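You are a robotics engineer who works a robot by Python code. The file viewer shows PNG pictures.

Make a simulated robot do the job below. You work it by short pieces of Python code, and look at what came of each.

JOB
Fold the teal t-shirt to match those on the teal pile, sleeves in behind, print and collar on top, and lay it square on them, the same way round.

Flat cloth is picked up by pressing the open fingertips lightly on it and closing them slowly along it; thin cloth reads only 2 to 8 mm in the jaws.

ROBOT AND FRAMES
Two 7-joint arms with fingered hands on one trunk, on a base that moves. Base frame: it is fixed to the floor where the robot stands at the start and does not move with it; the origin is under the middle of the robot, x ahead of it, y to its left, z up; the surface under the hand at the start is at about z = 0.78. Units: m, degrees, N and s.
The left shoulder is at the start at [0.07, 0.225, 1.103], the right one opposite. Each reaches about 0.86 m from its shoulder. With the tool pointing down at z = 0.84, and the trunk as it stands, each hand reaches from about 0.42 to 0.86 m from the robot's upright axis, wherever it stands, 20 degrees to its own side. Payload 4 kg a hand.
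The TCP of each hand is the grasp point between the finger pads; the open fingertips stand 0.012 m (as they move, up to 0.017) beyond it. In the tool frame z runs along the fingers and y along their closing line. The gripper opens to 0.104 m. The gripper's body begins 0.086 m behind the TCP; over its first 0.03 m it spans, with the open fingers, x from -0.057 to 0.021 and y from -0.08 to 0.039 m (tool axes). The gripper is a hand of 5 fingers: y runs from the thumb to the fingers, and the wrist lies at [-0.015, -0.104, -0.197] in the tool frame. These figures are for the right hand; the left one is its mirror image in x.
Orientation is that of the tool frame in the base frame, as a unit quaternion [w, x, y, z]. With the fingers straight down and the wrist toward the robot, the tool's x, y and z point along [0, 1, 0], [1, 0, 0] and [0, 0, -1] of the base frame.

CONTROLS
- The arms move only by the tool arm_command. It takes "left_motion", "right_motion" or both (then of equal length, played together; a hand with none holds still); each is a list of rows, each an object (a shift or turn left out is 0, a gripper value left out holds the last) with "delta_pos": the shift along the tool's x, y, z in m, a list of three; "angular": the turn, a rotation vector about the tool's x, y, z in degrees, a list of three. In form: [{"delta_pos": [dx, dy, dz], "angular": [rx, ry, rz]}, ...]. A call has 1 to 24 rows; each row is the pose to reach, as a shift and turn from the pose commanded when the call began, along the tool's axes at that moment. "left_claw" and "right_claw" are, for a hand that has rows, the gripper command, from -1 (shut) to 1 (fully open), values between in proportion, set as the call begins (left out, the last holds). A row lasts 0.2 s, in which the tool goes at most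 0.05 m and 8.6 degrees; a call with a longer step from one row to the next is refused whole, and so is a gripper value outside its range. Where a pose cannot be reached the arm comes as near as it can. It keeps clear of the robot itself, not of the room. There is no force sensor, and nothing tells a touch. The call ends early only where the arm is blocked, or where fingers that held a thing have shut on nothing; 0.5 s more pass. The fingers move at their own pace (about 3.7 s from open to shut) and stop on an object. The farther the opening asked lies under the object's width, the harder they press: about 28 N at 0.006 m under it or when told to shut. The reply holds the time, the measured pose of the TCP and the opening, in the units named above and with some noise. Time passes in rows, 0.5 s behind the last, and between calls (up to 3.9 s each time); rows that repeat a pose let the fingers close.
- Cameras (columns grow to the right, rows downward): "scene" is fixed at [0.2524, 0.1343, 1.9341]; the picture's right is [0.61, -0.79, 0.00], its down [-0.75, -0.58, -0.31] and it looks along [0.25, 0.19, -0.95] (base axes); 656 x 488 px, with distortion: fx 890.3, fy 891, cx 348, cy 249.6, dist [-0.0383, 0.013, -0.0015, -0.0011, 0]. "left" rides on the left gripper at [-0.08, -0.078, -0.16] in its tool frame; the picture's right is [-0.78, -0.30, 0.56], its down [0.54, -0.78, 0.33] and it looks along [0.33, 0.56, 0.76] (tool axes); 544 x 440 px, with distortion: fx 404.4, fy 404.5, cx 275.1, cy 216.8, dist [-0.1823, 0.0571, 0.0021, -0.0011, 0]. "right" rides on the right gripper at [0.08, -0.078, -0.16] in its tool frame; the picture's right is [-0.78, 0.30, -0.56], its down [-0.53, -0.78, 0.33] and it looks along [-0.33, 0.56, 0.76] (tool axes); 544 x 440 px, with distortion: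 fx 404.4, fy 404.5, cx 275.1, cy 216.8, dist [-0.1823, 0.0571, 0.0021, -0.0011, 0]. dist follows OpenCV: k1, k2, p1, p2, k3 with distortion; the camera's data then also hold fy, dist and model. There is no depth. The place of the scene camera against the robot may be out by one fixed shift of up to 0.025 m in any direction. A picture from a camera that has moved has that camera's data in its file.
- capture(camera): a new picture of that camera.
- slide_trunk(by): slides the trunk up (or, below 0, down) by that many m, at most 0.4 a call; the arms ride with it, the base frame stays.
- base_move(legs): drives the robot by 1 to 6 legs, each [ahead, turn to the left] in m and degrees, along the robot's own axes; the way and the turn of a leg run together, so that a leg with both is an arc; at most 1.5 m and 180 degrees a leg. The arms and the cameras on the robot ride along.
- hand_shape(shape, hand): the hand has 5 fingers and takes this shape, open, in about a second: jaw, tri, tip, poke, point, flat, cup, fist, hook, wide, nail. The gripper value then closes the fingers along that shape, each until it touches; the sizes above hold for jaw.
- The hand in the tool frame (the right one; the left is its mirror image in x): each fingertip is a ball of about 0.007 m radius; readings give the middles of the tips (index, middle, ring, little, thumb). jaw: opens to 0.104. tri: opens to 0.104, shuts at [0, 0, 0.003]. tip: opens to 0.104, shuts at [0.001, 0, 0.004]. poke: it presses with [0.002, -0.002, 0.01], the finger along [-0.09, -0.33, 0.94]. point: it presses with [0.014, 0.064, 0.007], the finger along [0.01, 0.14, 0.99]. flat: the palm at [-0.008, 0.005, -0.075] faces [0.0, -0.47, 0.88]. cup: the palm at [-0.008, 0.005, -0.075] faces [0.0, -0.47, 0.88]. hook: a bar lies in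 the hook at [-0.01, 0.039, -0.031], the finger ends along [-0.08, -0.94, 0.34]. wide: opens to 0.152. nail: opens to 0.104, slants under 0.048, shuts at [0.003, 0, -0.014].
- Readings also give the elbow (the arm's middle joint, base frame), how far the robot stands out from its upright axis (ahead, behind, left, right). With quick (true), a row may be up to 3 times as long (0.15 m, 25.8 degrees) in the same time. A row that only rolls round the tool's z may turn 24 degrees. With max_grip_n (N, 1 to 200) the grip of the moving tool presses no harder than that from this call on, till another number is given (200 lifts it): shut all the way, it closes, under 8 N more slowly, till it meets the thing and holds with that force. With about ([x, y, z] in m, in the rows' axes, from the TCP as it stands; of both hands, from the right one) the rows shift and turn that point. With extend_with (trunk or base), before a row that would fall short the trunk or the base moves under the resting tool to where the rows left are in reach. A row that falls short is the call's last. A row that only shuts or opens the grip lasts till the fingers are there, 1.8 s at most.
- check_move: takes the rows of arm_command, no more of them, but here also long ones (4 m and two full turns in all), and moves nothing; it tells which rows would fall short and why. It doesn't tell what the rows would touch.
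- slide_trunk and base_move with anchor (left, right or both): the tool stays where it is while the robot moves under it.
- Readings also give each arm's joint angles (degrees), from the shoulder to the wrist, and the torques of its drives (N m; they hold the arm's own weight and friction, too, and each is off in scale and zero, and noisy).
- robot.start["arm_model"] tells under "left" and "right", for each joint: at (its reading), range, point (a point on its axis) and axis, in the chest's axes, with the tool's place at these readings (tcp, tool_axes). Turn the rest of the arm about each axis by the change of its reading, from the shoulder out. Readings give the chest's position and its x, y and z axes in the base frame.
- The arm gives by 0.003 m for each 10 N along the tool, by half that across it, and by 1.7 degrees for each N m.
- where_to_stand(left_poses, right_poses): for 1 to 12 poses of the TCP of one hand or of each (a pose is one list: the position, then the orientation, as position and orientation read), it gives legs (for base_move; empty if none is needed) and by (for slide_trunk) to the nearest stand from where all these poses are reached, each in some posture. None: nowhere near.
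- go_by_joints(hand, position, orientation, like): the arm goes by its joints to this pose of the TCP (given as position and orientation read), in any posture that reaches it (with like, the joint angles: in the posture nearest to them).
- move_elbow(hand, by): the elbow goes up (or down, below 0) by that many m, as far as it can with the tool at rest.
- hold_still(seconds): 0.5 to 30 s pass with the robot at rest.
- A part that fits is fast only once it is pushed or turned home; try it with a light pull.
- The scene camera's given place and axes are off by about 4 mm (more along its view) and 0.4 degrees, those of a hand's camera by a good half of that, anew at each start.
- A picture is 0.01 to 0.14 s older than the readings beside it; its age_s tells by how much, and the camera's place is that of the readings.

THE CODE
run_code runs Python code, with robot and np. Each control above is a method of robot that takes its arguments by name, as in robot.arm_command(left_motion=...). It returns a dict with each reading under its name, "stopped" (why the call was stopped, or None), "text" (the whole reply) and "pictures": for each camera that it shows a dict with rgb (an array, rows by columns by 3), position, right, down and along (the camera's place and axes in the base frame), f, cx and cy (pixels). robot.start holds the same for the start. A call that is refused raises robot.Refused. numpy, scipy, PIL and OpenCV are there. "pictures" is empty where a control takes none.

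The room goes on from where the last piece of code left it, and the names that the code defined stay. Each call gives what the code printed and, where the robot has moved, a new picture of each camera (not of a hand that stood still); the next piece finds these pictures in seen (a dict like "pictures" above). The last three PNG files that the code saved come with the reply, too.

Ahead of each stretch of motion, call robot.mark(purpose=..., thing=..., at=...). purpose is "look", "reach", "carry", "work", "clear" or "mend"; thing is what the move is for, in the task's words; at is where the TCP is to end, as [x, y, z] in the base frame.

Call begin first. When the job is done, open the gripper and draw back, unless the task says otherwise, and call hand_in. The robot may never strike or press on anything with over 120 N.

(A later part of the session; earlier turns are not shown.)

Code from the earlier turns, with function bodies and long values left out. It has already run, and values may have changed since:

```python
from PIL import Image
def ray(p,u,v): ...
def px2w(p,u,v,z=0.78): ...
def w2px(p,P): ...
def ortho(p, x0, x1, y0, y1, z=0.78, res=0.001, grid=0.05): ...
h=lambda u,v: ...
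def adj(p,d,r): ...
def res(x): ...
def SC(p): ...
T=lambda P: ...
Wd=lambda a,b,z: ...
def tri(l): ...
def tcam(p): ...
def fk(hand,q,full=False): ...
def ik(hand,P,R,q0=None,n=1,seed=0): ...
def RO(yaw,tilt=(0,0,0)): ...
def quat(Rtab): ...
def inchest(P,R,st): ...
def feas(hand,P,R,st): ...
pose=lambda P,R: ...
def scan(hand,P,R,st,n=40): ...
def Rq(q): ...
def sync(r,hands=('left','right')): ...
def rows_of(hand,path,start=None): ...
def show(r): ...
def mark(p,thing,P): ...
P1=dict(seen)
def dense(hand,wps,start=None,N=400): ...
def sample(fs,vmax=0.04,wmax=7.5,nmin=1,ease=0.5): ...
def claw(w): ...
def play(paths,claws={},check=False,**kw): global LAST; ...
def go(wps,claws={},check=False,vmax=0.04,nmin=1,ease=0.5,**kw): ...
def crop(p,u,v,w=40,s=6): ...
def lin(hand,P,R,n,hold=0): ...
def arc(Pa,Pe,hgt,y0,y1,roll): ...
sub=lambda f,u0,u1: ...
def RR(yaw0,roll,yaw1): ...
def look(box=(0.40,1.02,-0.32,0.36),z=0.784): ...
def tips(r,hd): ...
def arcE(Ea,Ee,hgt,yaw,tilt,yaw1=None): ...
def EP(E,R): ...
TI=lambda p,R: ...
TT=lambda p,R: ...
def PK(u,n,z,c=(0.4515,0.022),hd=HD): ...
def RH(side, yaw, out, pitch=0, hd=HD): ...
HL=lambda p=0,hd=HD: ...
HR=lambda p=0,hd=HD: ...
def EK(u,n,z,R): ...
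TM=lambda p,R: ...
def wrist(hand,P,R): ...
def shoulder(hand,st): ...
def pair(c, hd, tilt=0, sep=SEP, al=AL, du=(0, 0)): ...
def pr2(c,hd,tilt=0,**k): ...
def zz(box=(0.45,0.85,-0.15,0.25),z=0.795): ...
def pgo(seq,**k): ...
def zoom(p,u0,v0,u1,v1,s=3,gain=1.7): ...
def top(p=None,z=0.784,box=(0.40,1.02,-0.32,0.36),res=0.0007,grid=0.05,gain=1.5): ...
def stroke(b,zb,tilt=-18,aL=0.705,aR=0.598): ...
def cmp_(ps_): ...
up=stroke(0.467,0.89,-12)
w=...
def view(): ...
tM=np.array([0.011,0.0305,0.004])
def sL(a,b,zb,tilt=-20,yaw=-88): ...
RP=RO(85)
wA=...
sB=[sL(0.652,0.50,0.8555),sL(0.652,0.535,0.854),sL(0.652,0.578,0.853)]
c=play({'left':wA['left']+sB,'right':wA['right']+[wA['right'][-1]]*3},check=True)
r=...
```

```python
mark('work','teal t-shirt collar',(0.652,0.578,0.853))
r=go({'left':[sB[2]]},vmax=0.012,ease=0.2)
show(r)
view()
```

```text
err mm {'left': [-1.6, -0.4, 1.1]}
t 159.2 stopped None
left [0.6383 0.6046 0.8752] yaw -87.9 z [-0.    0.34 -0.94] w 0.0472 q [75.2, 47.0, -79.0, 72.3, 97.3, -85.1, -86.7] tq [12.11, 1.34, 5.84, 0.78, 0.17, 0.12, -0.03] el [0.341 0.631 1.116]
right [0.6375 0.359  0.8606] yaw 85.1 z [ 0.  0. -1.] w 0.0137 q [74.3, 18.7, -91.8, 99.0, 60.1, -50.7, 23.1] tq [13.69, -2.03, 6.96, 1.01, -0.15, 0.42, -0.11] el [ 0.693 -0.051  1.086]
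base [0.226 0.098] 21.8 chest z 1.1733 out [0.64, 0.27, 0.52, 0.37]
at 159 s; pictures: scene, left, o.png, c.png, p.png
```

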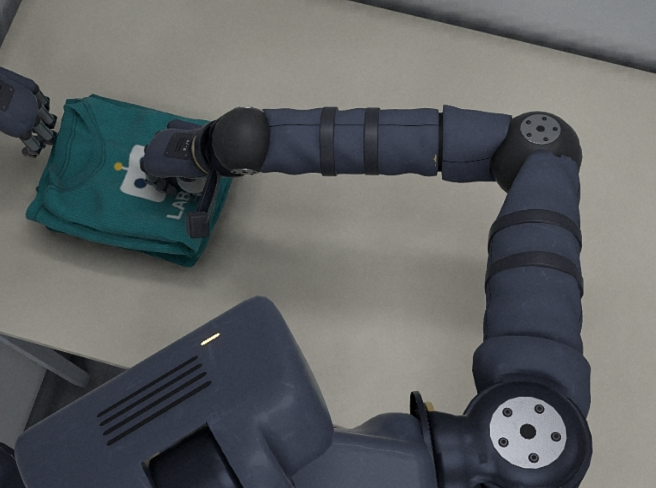

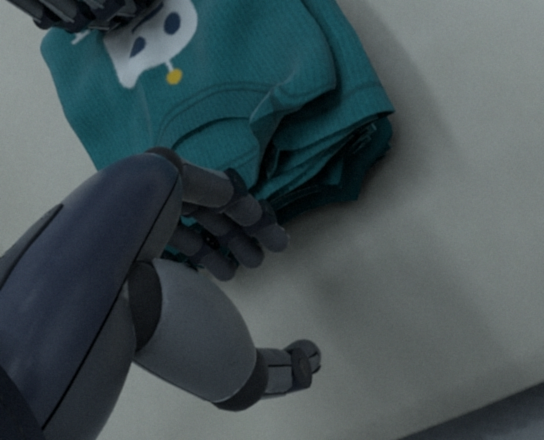

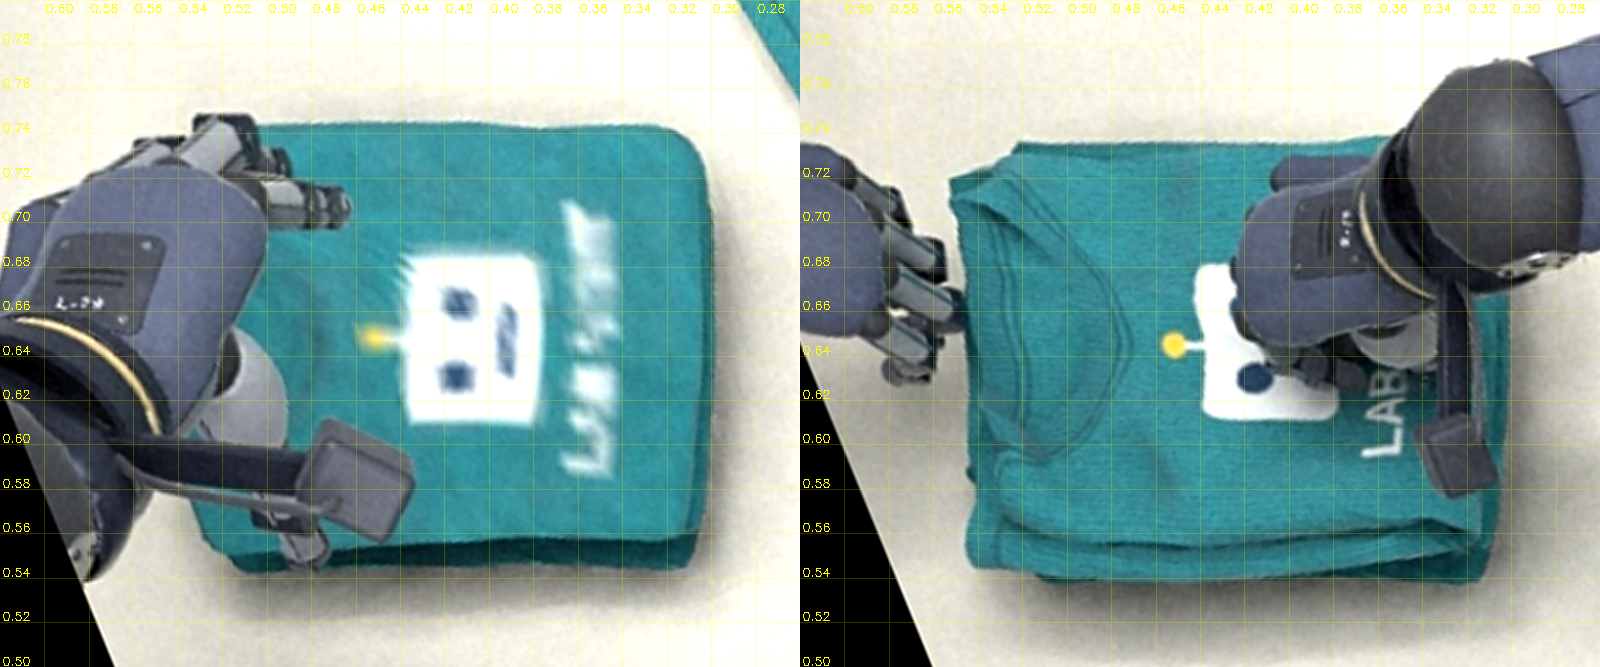

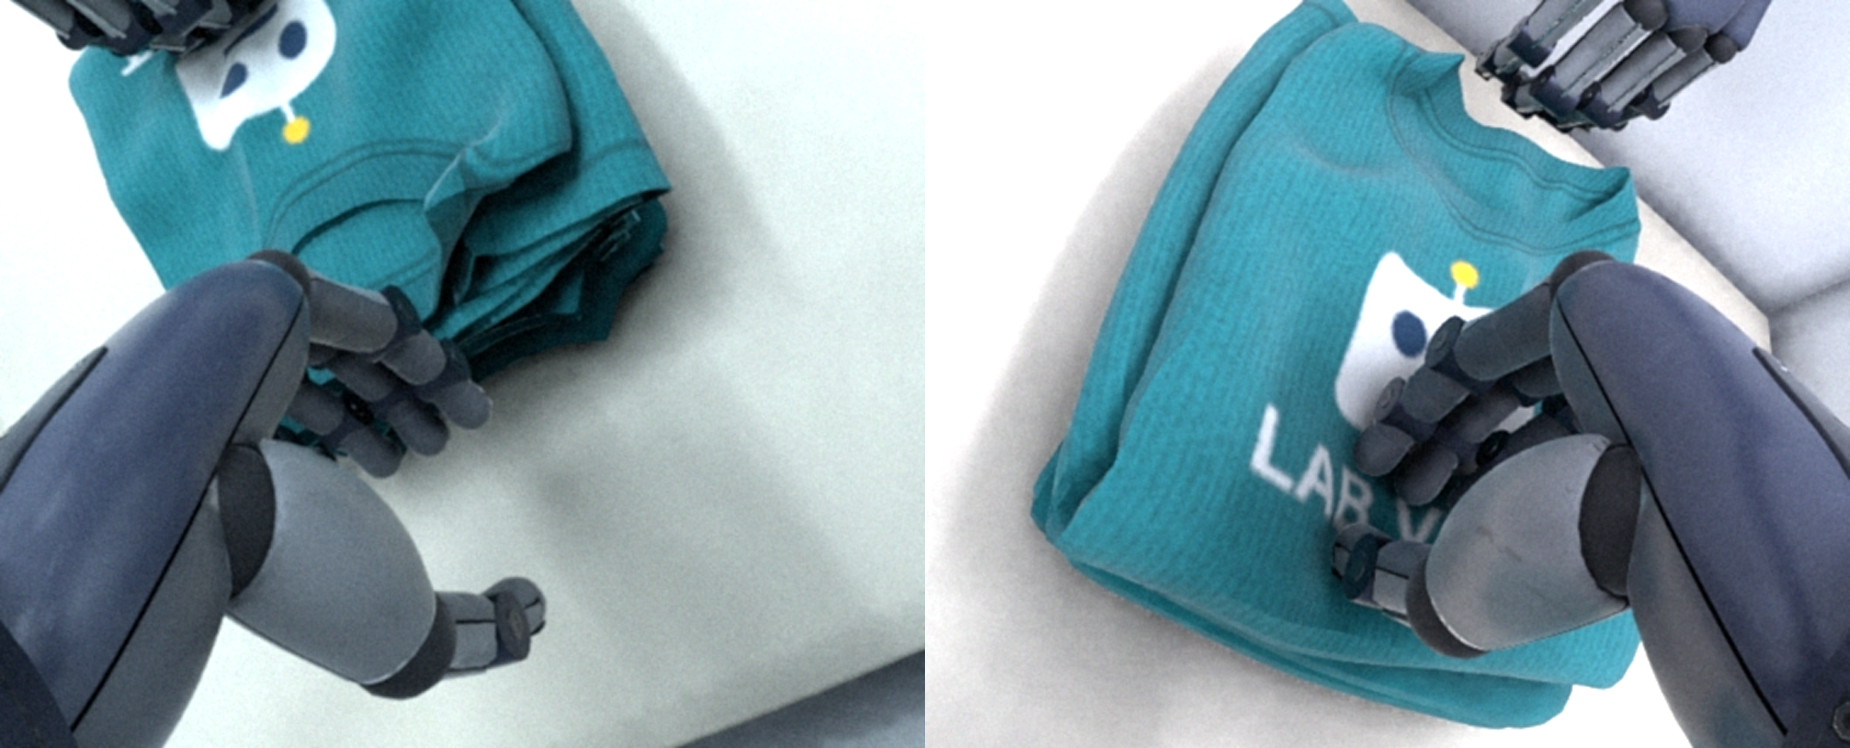

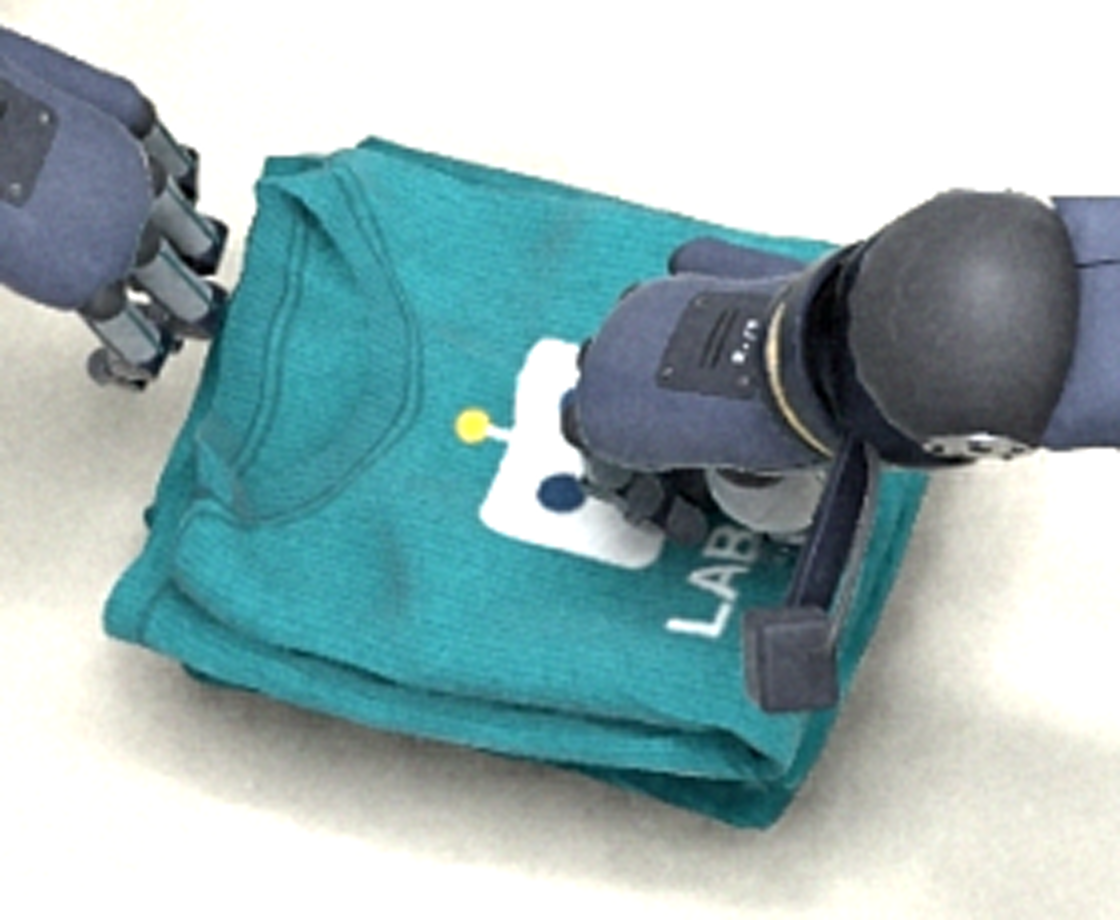

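```python
L=robot.capture(camera='left')['pictures']['left']; Rr=robot.capture(camera='right')['pictures']['right']; S=robot.capture(camera='scene')['pictures']['scene']
from PIL import Image
def crop(p,box,s,name):
    im=Image.fromarray(p['rgb']).crop(box).resize(((box[2]-box[0])*s,(box[3]-box[1])*s),Image.BICUBIC)
    a=np.array(im).astype(float); a=np.clip(a*255/np.percentile(a,99),0,255).astype(np.uint8)
    Image.fromarray(a).save(name)
crop(L,(130,0,410,220),4,'a.png'); crop(Rr,(170,0,450,220),4,'b.png')
print(L.keys())
```

```text
dict_keys(['position', 'right', 'down', 'along', 'f', 'cx', 'cy', 'fy', 'dist', 'model', 'age_s', 'rgb'])
at 159 s; pictures: a.png, b.png
```

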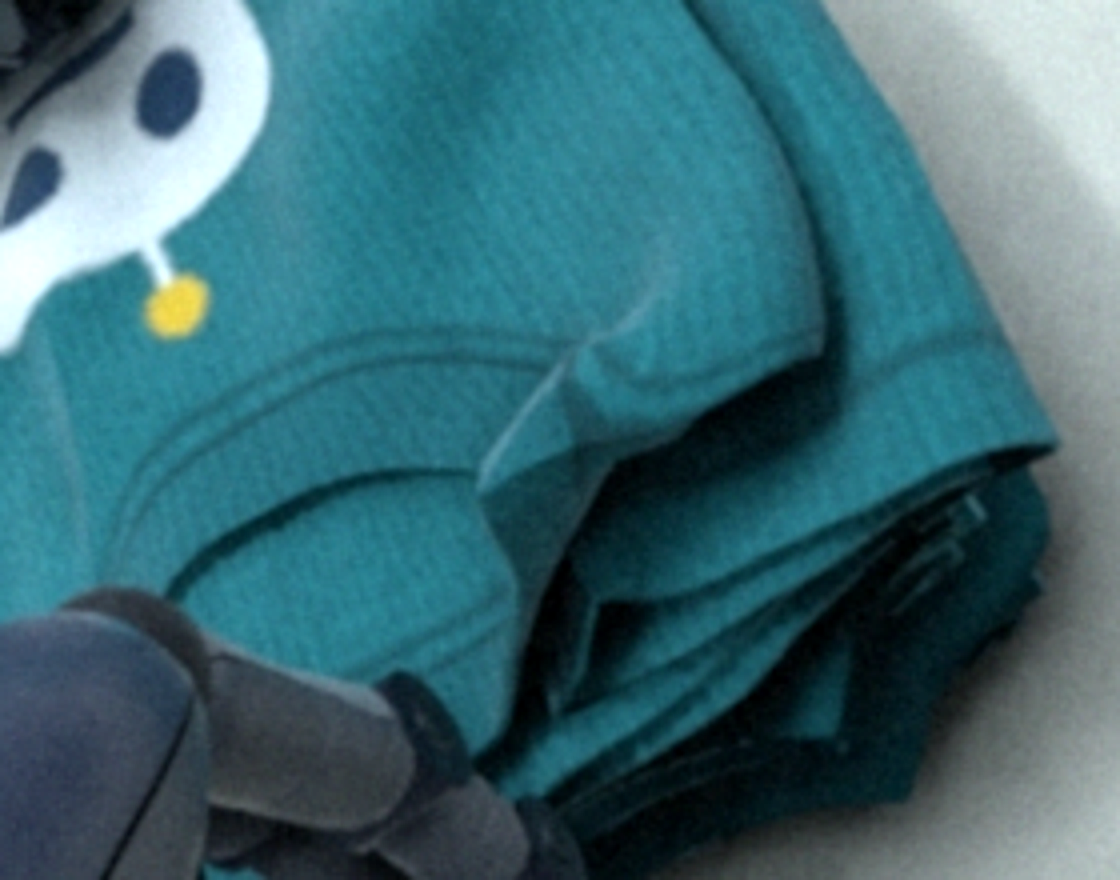

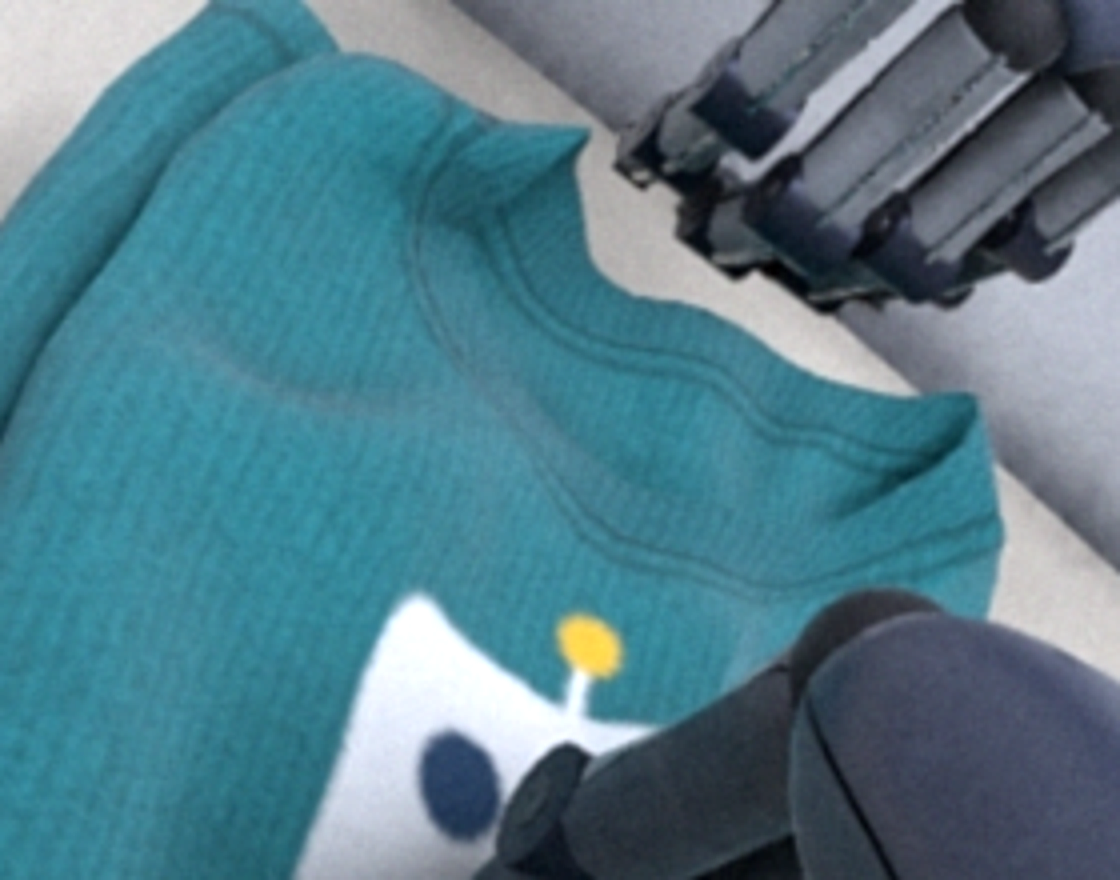

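```python
def tri(obs):
    A=np.zeros((3,3));B=np.zeros(3)
    for p,u,v in obs:
        r=ray(p,u,v); r=r/np.linalg.norm(r); o=np.array(p['position']); M=np.eye(3)-np.outer(r,r); A+=M;B+=M@o
    X=np.linalg.solve(A,B)
    res=[np.linalg.norm(np.cross(ray(p,u,v)/np.linalg.norm(ray(p,u,v)),X-np.array(p['position']))) for p,u,v in obs]
    return np.round(T(X),4),np.round(res,4)
l=lambda x,y:(L,130+x/4-0.5,y/4-0.5); rr=lambda x,y:(Rr,170+x/4-0.5,y/4-0.5); s=lambda x,y:(S,x/4-0.5,60+y/4-0.5)
print('dot',tri([l(177,305),rr(590,646)]),tri([l(177,305),rr(590,646),s(472,426)]))
print('eye',tri([l(170,92),rr(460,783)]))
print('tip near',tri([l(481,488),rr(588,130)]))
print('hem corner near',tri([l(1056,443),s(106,630)]))
print('shoulder near',tri([l(822,350),s(172,570)]))
print('tip far',tri([rr(975,395),s(262,180)]))
print('neck low',tri([l(170,440),s(420,370)]))
```

```text
dot (array([0.6475, 0.4512, 0.8583]), array([0.001, 0.001])) (array([0.6499, 0.4486, 0.8572]), array([0.0028, 0.0034, 0.0049]))
eye (array([0.6323, 0.4154, 0.8578]), array([0.0011, 0.0011]))
tip near (array([0.61  , 0.5253, 0.8831]), array([0.0014, 0.0014]))
hem corner near (array([0.5544, 0.545 , 0.8398]), array([0.0051, 0.0051]))
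shoulder near (array([0.5737, 0.523 , 0.8575]), array([0.0062, 0.0062]))
tip far (array([0.7027, 0.531 , 0.8895]), array([0.0042, 0.0042]))
neck low (array([0.664 , 0.4682, 0.8556]), array([0.0044, 0.0044]))
at 159 s; pictures: none, as the robot has not moved
```

```python
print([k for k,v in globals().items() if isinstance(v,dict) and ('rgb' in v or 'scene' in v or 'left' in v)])
Image.fromarray(top(P1['scene'],z=0.785,box=(0.35,1.05,-0.5,0.65),res=0.0008,grid=0.05,gain=1.8)).save('a.png')
st=robot.start['pictures']
Image.fromarray(np.hstack([zoom(st[k],0,0,544,440,1.7,1.8) for k in ('left','right')])).save('b.png')
```

```text
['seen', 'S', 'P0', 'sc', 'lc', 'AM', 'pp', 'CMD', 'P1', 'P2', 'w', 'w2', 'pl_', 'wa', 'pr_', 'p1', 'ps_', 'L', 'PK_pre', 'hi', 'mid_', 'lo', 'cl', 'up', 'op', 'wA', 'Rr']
at 159 s; pictures: a.png, b.png
```

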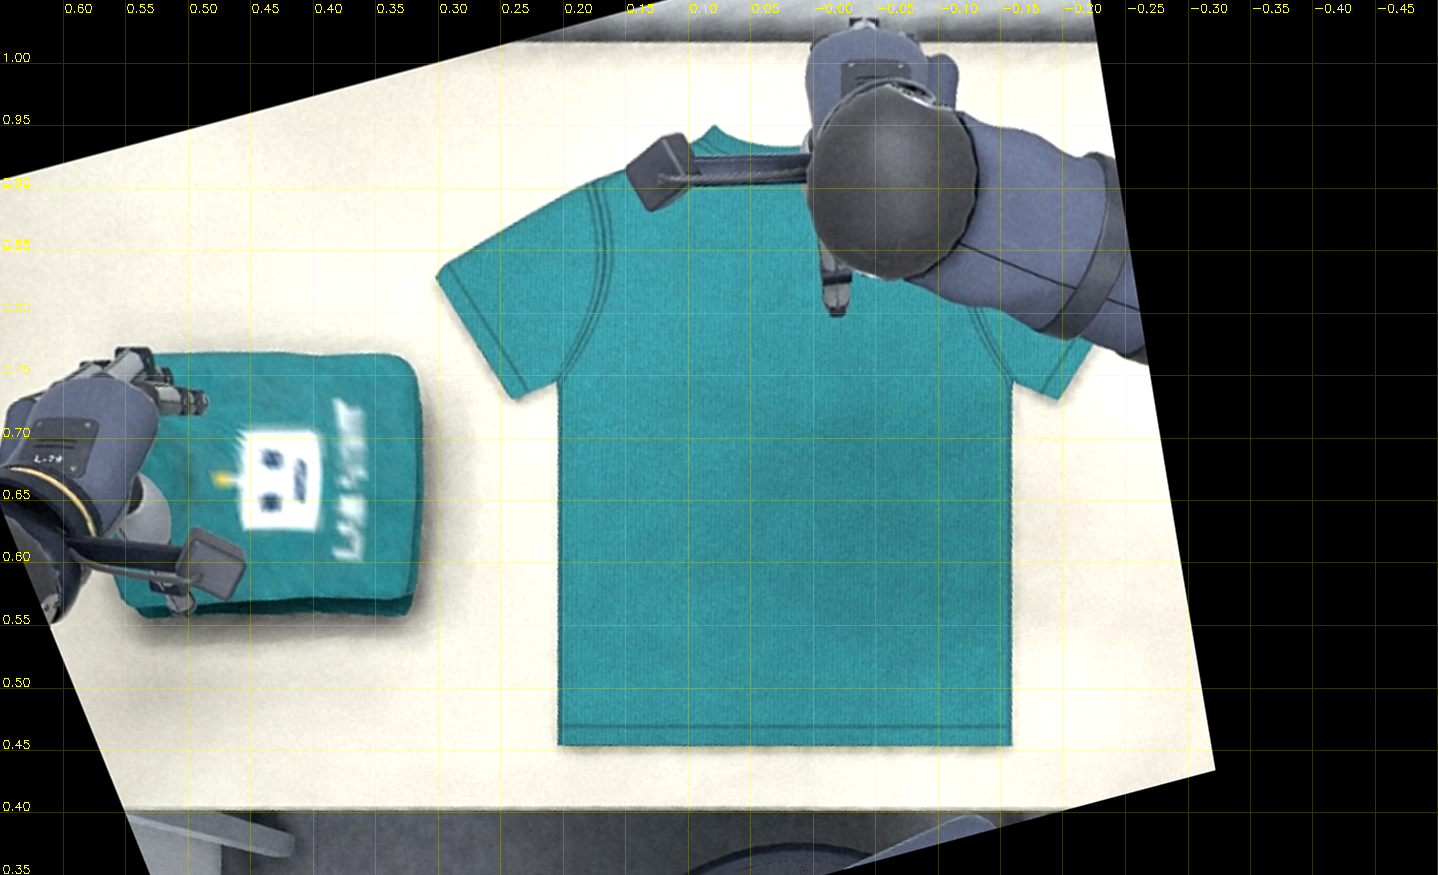

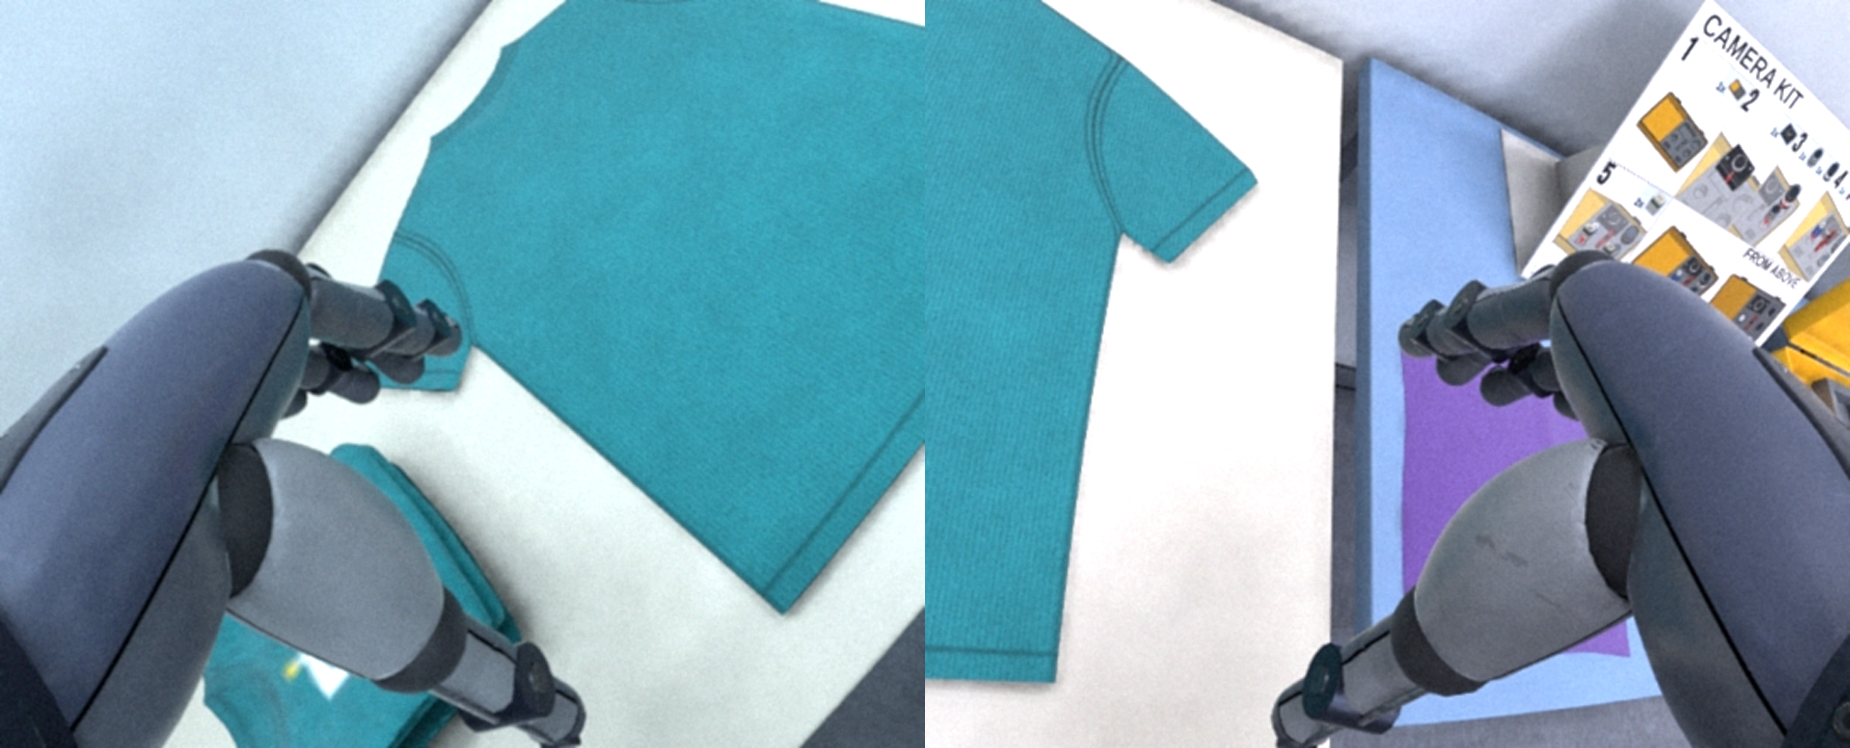

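```python
wN=[sL(0.648,0.575,0.885),sL(0.628,0.545,0.906),sL(0.606,0.503,0.898),sL(0.603,0.496,0.866)]
sN=[sL(0.602,0.503,0.857),sL(0.597,0.535,0.8545),sL(0.592,0.566,0.853)]
print([np.round(wrist('left',*w),3) for w in wN+sN])
c=go({'left':wN+sN},check=True); print(c['text'][:500] if isinstance(c,dict) else c)
```

```text
[array([0.647, 0.633, 1.127]), array([0.627, 0.603, 1.148]), array([0.605, 0.561, 1.14 ]), array([0.602, 0.554, 1.108]), array([0.601, 0.561, 1.099]), array([0.596, 0.593, 1.096]), array([0.591, 0.624, 1.095])]
every row is in reach
left fingertips at the last pose, as now bent (base frame): [[0.318, 0.74, 0.861], [0.333, 0.746, 0.862], [0.349, 0.752, 0.865], [0.366, 0.753, 0.876], [0.301, 0.794, 0.883]]
every row is in reach
left fingertips at the last pose, as now bent (base frame): [[0.318, 0.74, 0.861], [0.333, 0.746, 0.862], [0.349, 0.752, 0.865], [0.366, 0.753, 0.876], [0.301, 0.794, 0.883]]
at 159 s; pictures: scene
```

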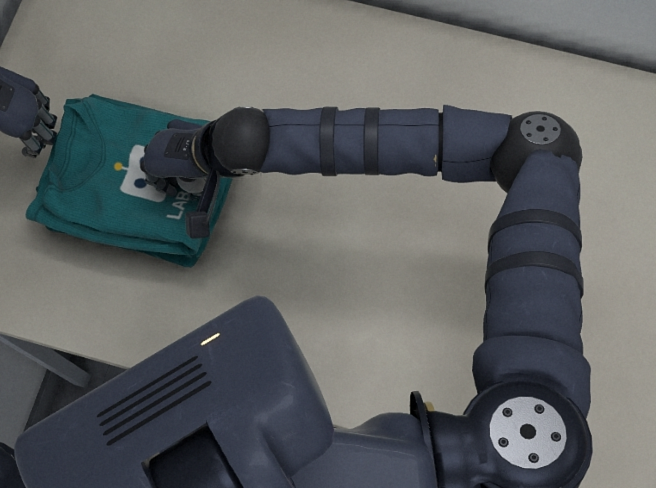

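```python
wN=[sL(0.648,0.577,0.885),sL(0.632,0.545,0.906),sL(0.612,0.503,0.898),sL(0.608,0.497,0.866)]
sN=[sL(0.607,0.504,0.857),sL(0.602,0.535,0.8545),sL(0.596,0.566,0.853)]
mark('reach','teal t-shirt collar',wN[-1][0])
r=go({'left':wN},vmax=0.035,ease=0.3); show(r)
if r['stopped'] is None:
    mark('work','teal t-shirt collar',sN[-1][0])
    r=go({'left':sN},vmax=0.012,ease=0.2); show(r)
L,Rr,S=view()
```

```text
err mm {'left': [-1.5, 0.4, 0.7]}
t 160.9 stopped None
left [0.5944 0.5243 0.8878] yaw -87.9 z [-0.    0.35 -0.94] w 0.0472 q [74.3, 52.9, -79.6, 95.7, 95.9, -82.0, -69.2] tq [9.89, 1.56, 6.63, 0.42, 0.35, 0.21, -0.15] el [0.309 0.643 1.119]
right [0.6373 0.3604 0.8602] yaw 85.1 z [ 0.01  0.   -1.  ] w 0.0094 q [74.2, 18.6, -91.8, 98.9, 60.0, -50.5, 23.1] tq [13.99, -0.85, 6.91, 1.37, 0.08, 0.0, -0.17] el [ 0.693 -0.051  1.086]
base [0.226 0.098] 21.8 chest z 1.1737 out [0.58, 0.27, 0.55, 0.37]
err mm {'left': [-2.1, 0.1, 0.9]}
t 163.2 stopped None
left [0.5819 0.5931 0.875 ] yaw -87.9 z [ 0.    0.34 -0.94] w 0.0472 q [73.9, 57.1, -80.4, 88.0, 98.2, -82.3, -81.4] tq [10.01, 1.63, 6.43, 0.38, 0.18, 0.05, -0.06] el [0.286 0.65  1.122]
right [0.6372 0.3606 0.8603] yaw 85.1 z [ 0.01  0.   -1.  ] w 0.0086 q [74.2, 18.6, -91.8, 98.9, 60.1, -50.6, 23.1] tq [14.18, -1.11, 6.31, 1.29, 0.09, -0.14, -0.15] el [ 0.693 -0.051  1.086]
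base [0.226 0.098] 21.8 chest z 1.173 out [0.59, 0.27, 0.56, 0.37]
at 163 s; pictures: scene, right, left, o.png, c.png, p.png
```

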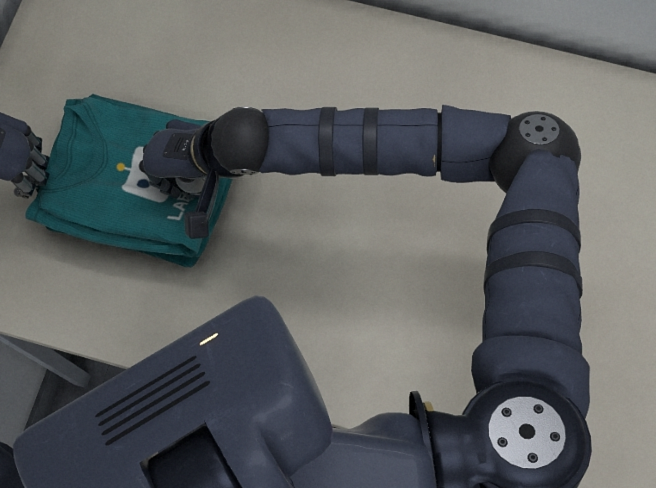

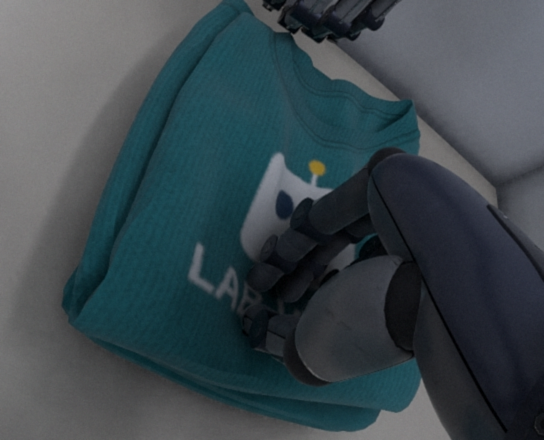

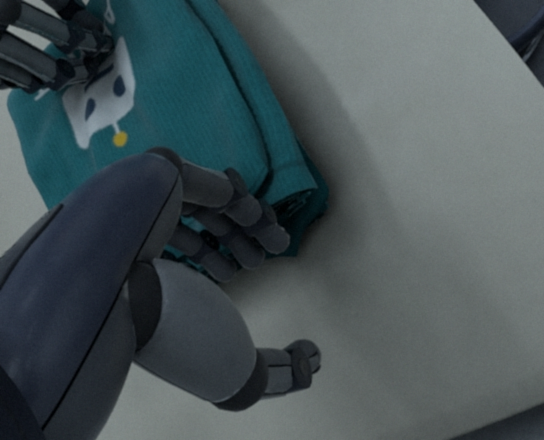

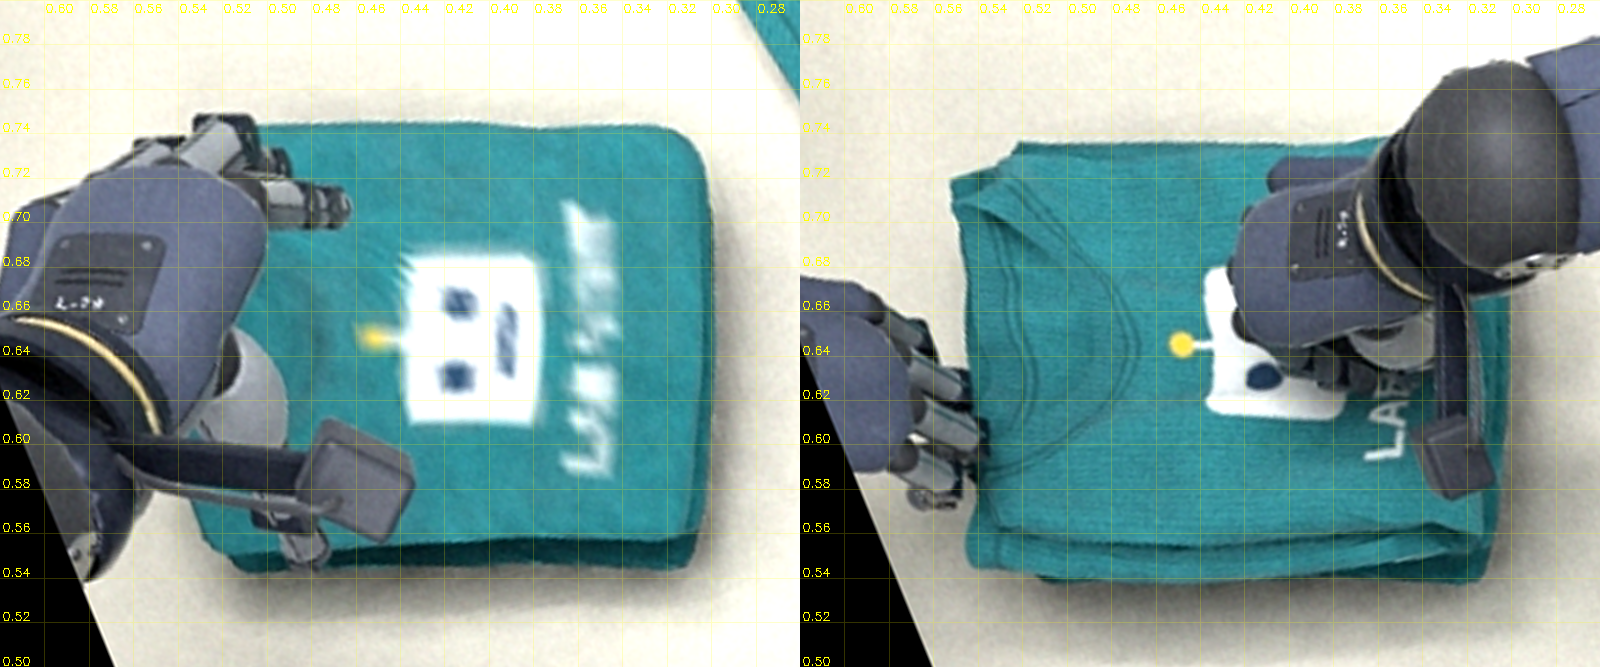

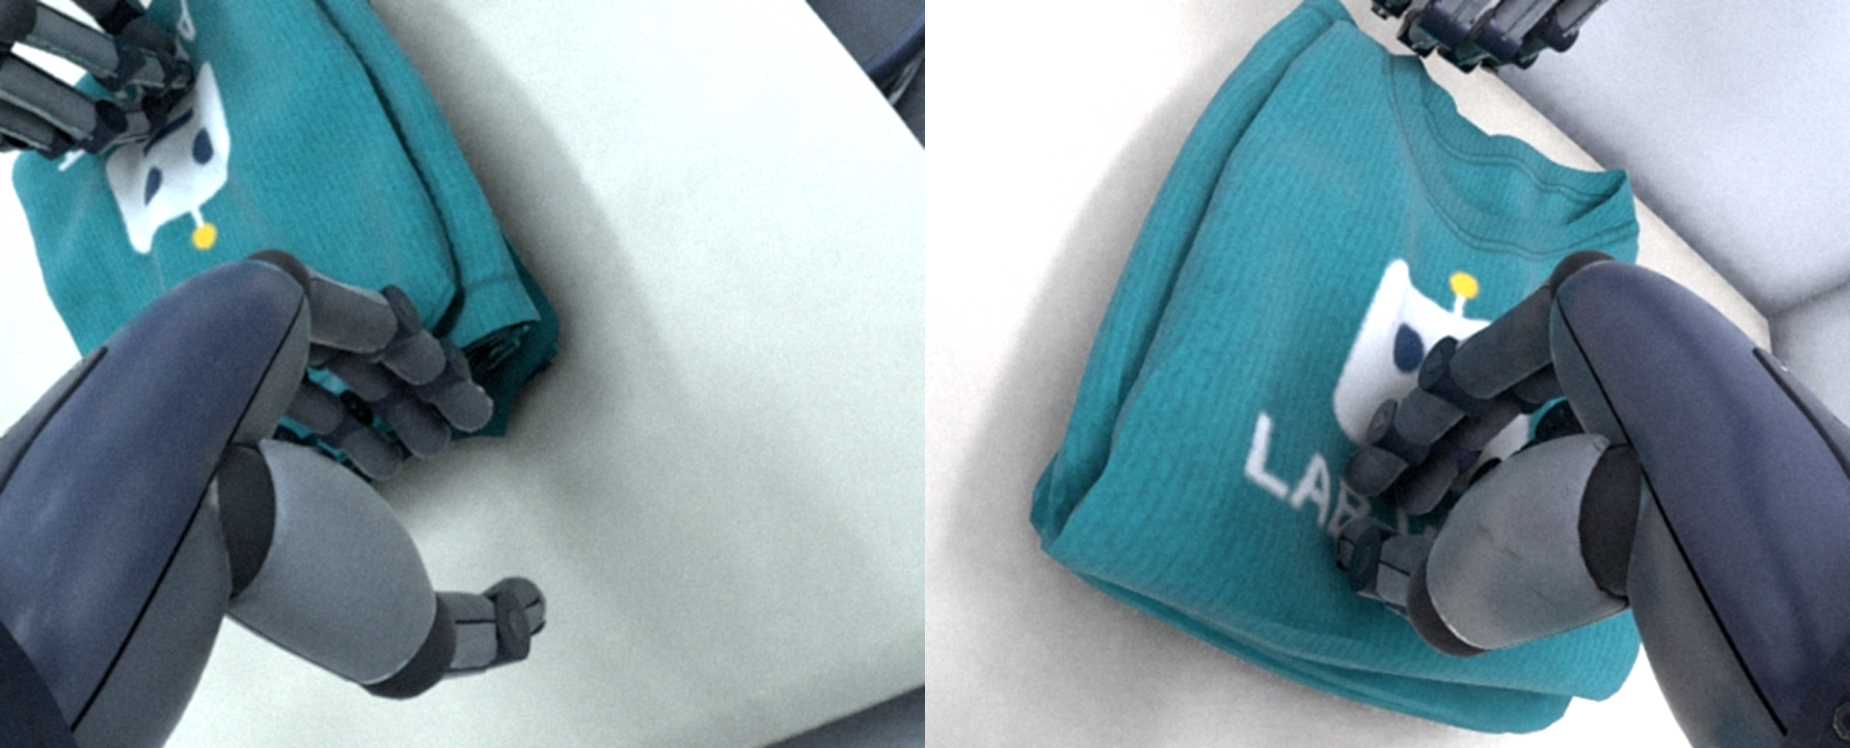

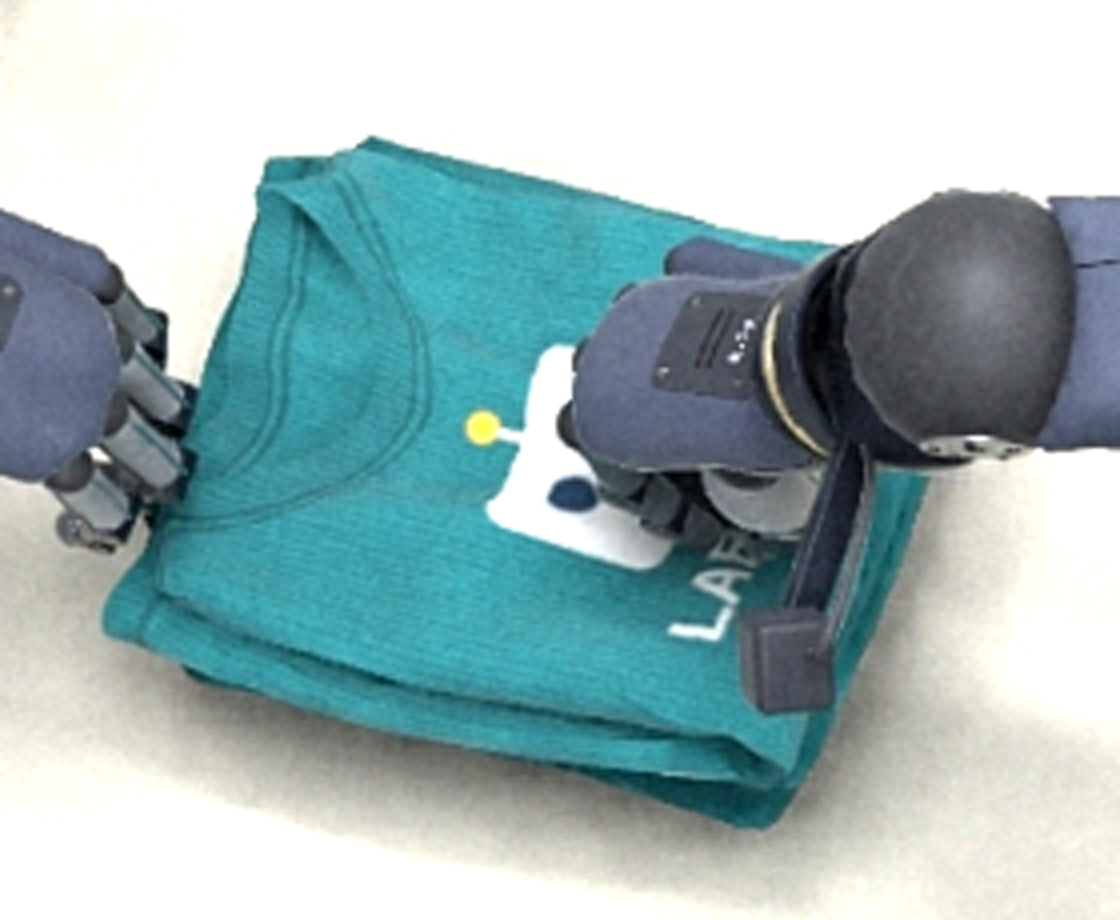

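```python
wF=[sL(0.602,0.568,0.882),sL(0.655,0.53,0.904),sL(0.693,0.503,0.896),sL(0.697,0.499,0.866)]
sF=[sL(0.698,0.506,0.857),sL(0.702,0.537,0.8545),sL(0.707,0.572,0.853)]
c=go({'left':wF+sF},check=True)
if 'every row is in reach' in c['text']:
    mark('reach','teal t-shirt collar',wF[-1][0])
    r=go({'left':wF},vmax=0.035,ease=0.3); show(r)
    if r['stopped'] is None:
        mark('work','teal t-shirt collar',sF[-1][0])
        r=go({'left':sF},vmax=0.012,ease=0.2); show(r)
    L,Rr,S=view()
```

```text
every row is in reach
left fingertips at the last pose, as now bent (base frame): [[0.423, 0.789, 0.861], [0.437, 0.795, 0.862], [0.453, 0.801, 0.865], [0.47, 0.802, 0.876], [0.405, 0.843, 0.883]]
err mm {'left': [-1.7, 0.1, 0.8]}
t 165.2 stopped None
left [0.6833 0.526  0.8879] yaw -87.9 z [-0.    0.34 -0.94] w 0.0472 q [77.8, 37.7, -80.6, 72.8, 96.5, -84.2, -76.6] tq [12.46, 1.11, 6.22, 0.8, 0.18, 0.26, -0.04] el [0.388 0.605 1.119]
right [0.6372 0.3604 0.8603] yaw 85.1 z [ 0.01  0.   -1.  ] w 0.0086 q [74.2, 18.6, -91.8, 98.9, 60.0, -50.6, 23.1] tq [13.73, -0.63, 6.0, 0.93, -0.03, -0.04, -0.26] el [ 0.693 -0.051  1.086]
base [0.226 0.098] 21.8 chest z 1.1732 out [0.66, 0.27, 0.48, 0.37]
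err mm {'left': [-1.7, 0.2, 0.9]}
t 167.2 stopped None
left [0.6932 0.5991 0.875 ] yaw -87.9 z [-0.    0.34 -0.94] w 0.0472 q [77.3, 35.9, -79.0, 56.3, 96.5, -86.7, -91.2] tq [13.07, 0.6, 5.14, 0.86, 0.19, 0.14, -0.11] el [0.396 0.599 1.116]
right [0.6372 0.3604 0.8605] yaw 85.1 z [ 0.01  0.   -1.  ] w 0.002 q [74.2, 18.6, -91.8, 98.9, 60.1, -50.6, 23.1] tq [13.87, -1.15, 5.94, 0.98, 0.1, -0.17, -0.19] el [ 0.693 -0.051  1.086]
base [0.226 0.098] 21.8 chest z 1.1732 out [0.69, 0.27, 0.47, 0.37]
at 168 s; pictures: scene, right, left, o.png, c.png, p.png
```

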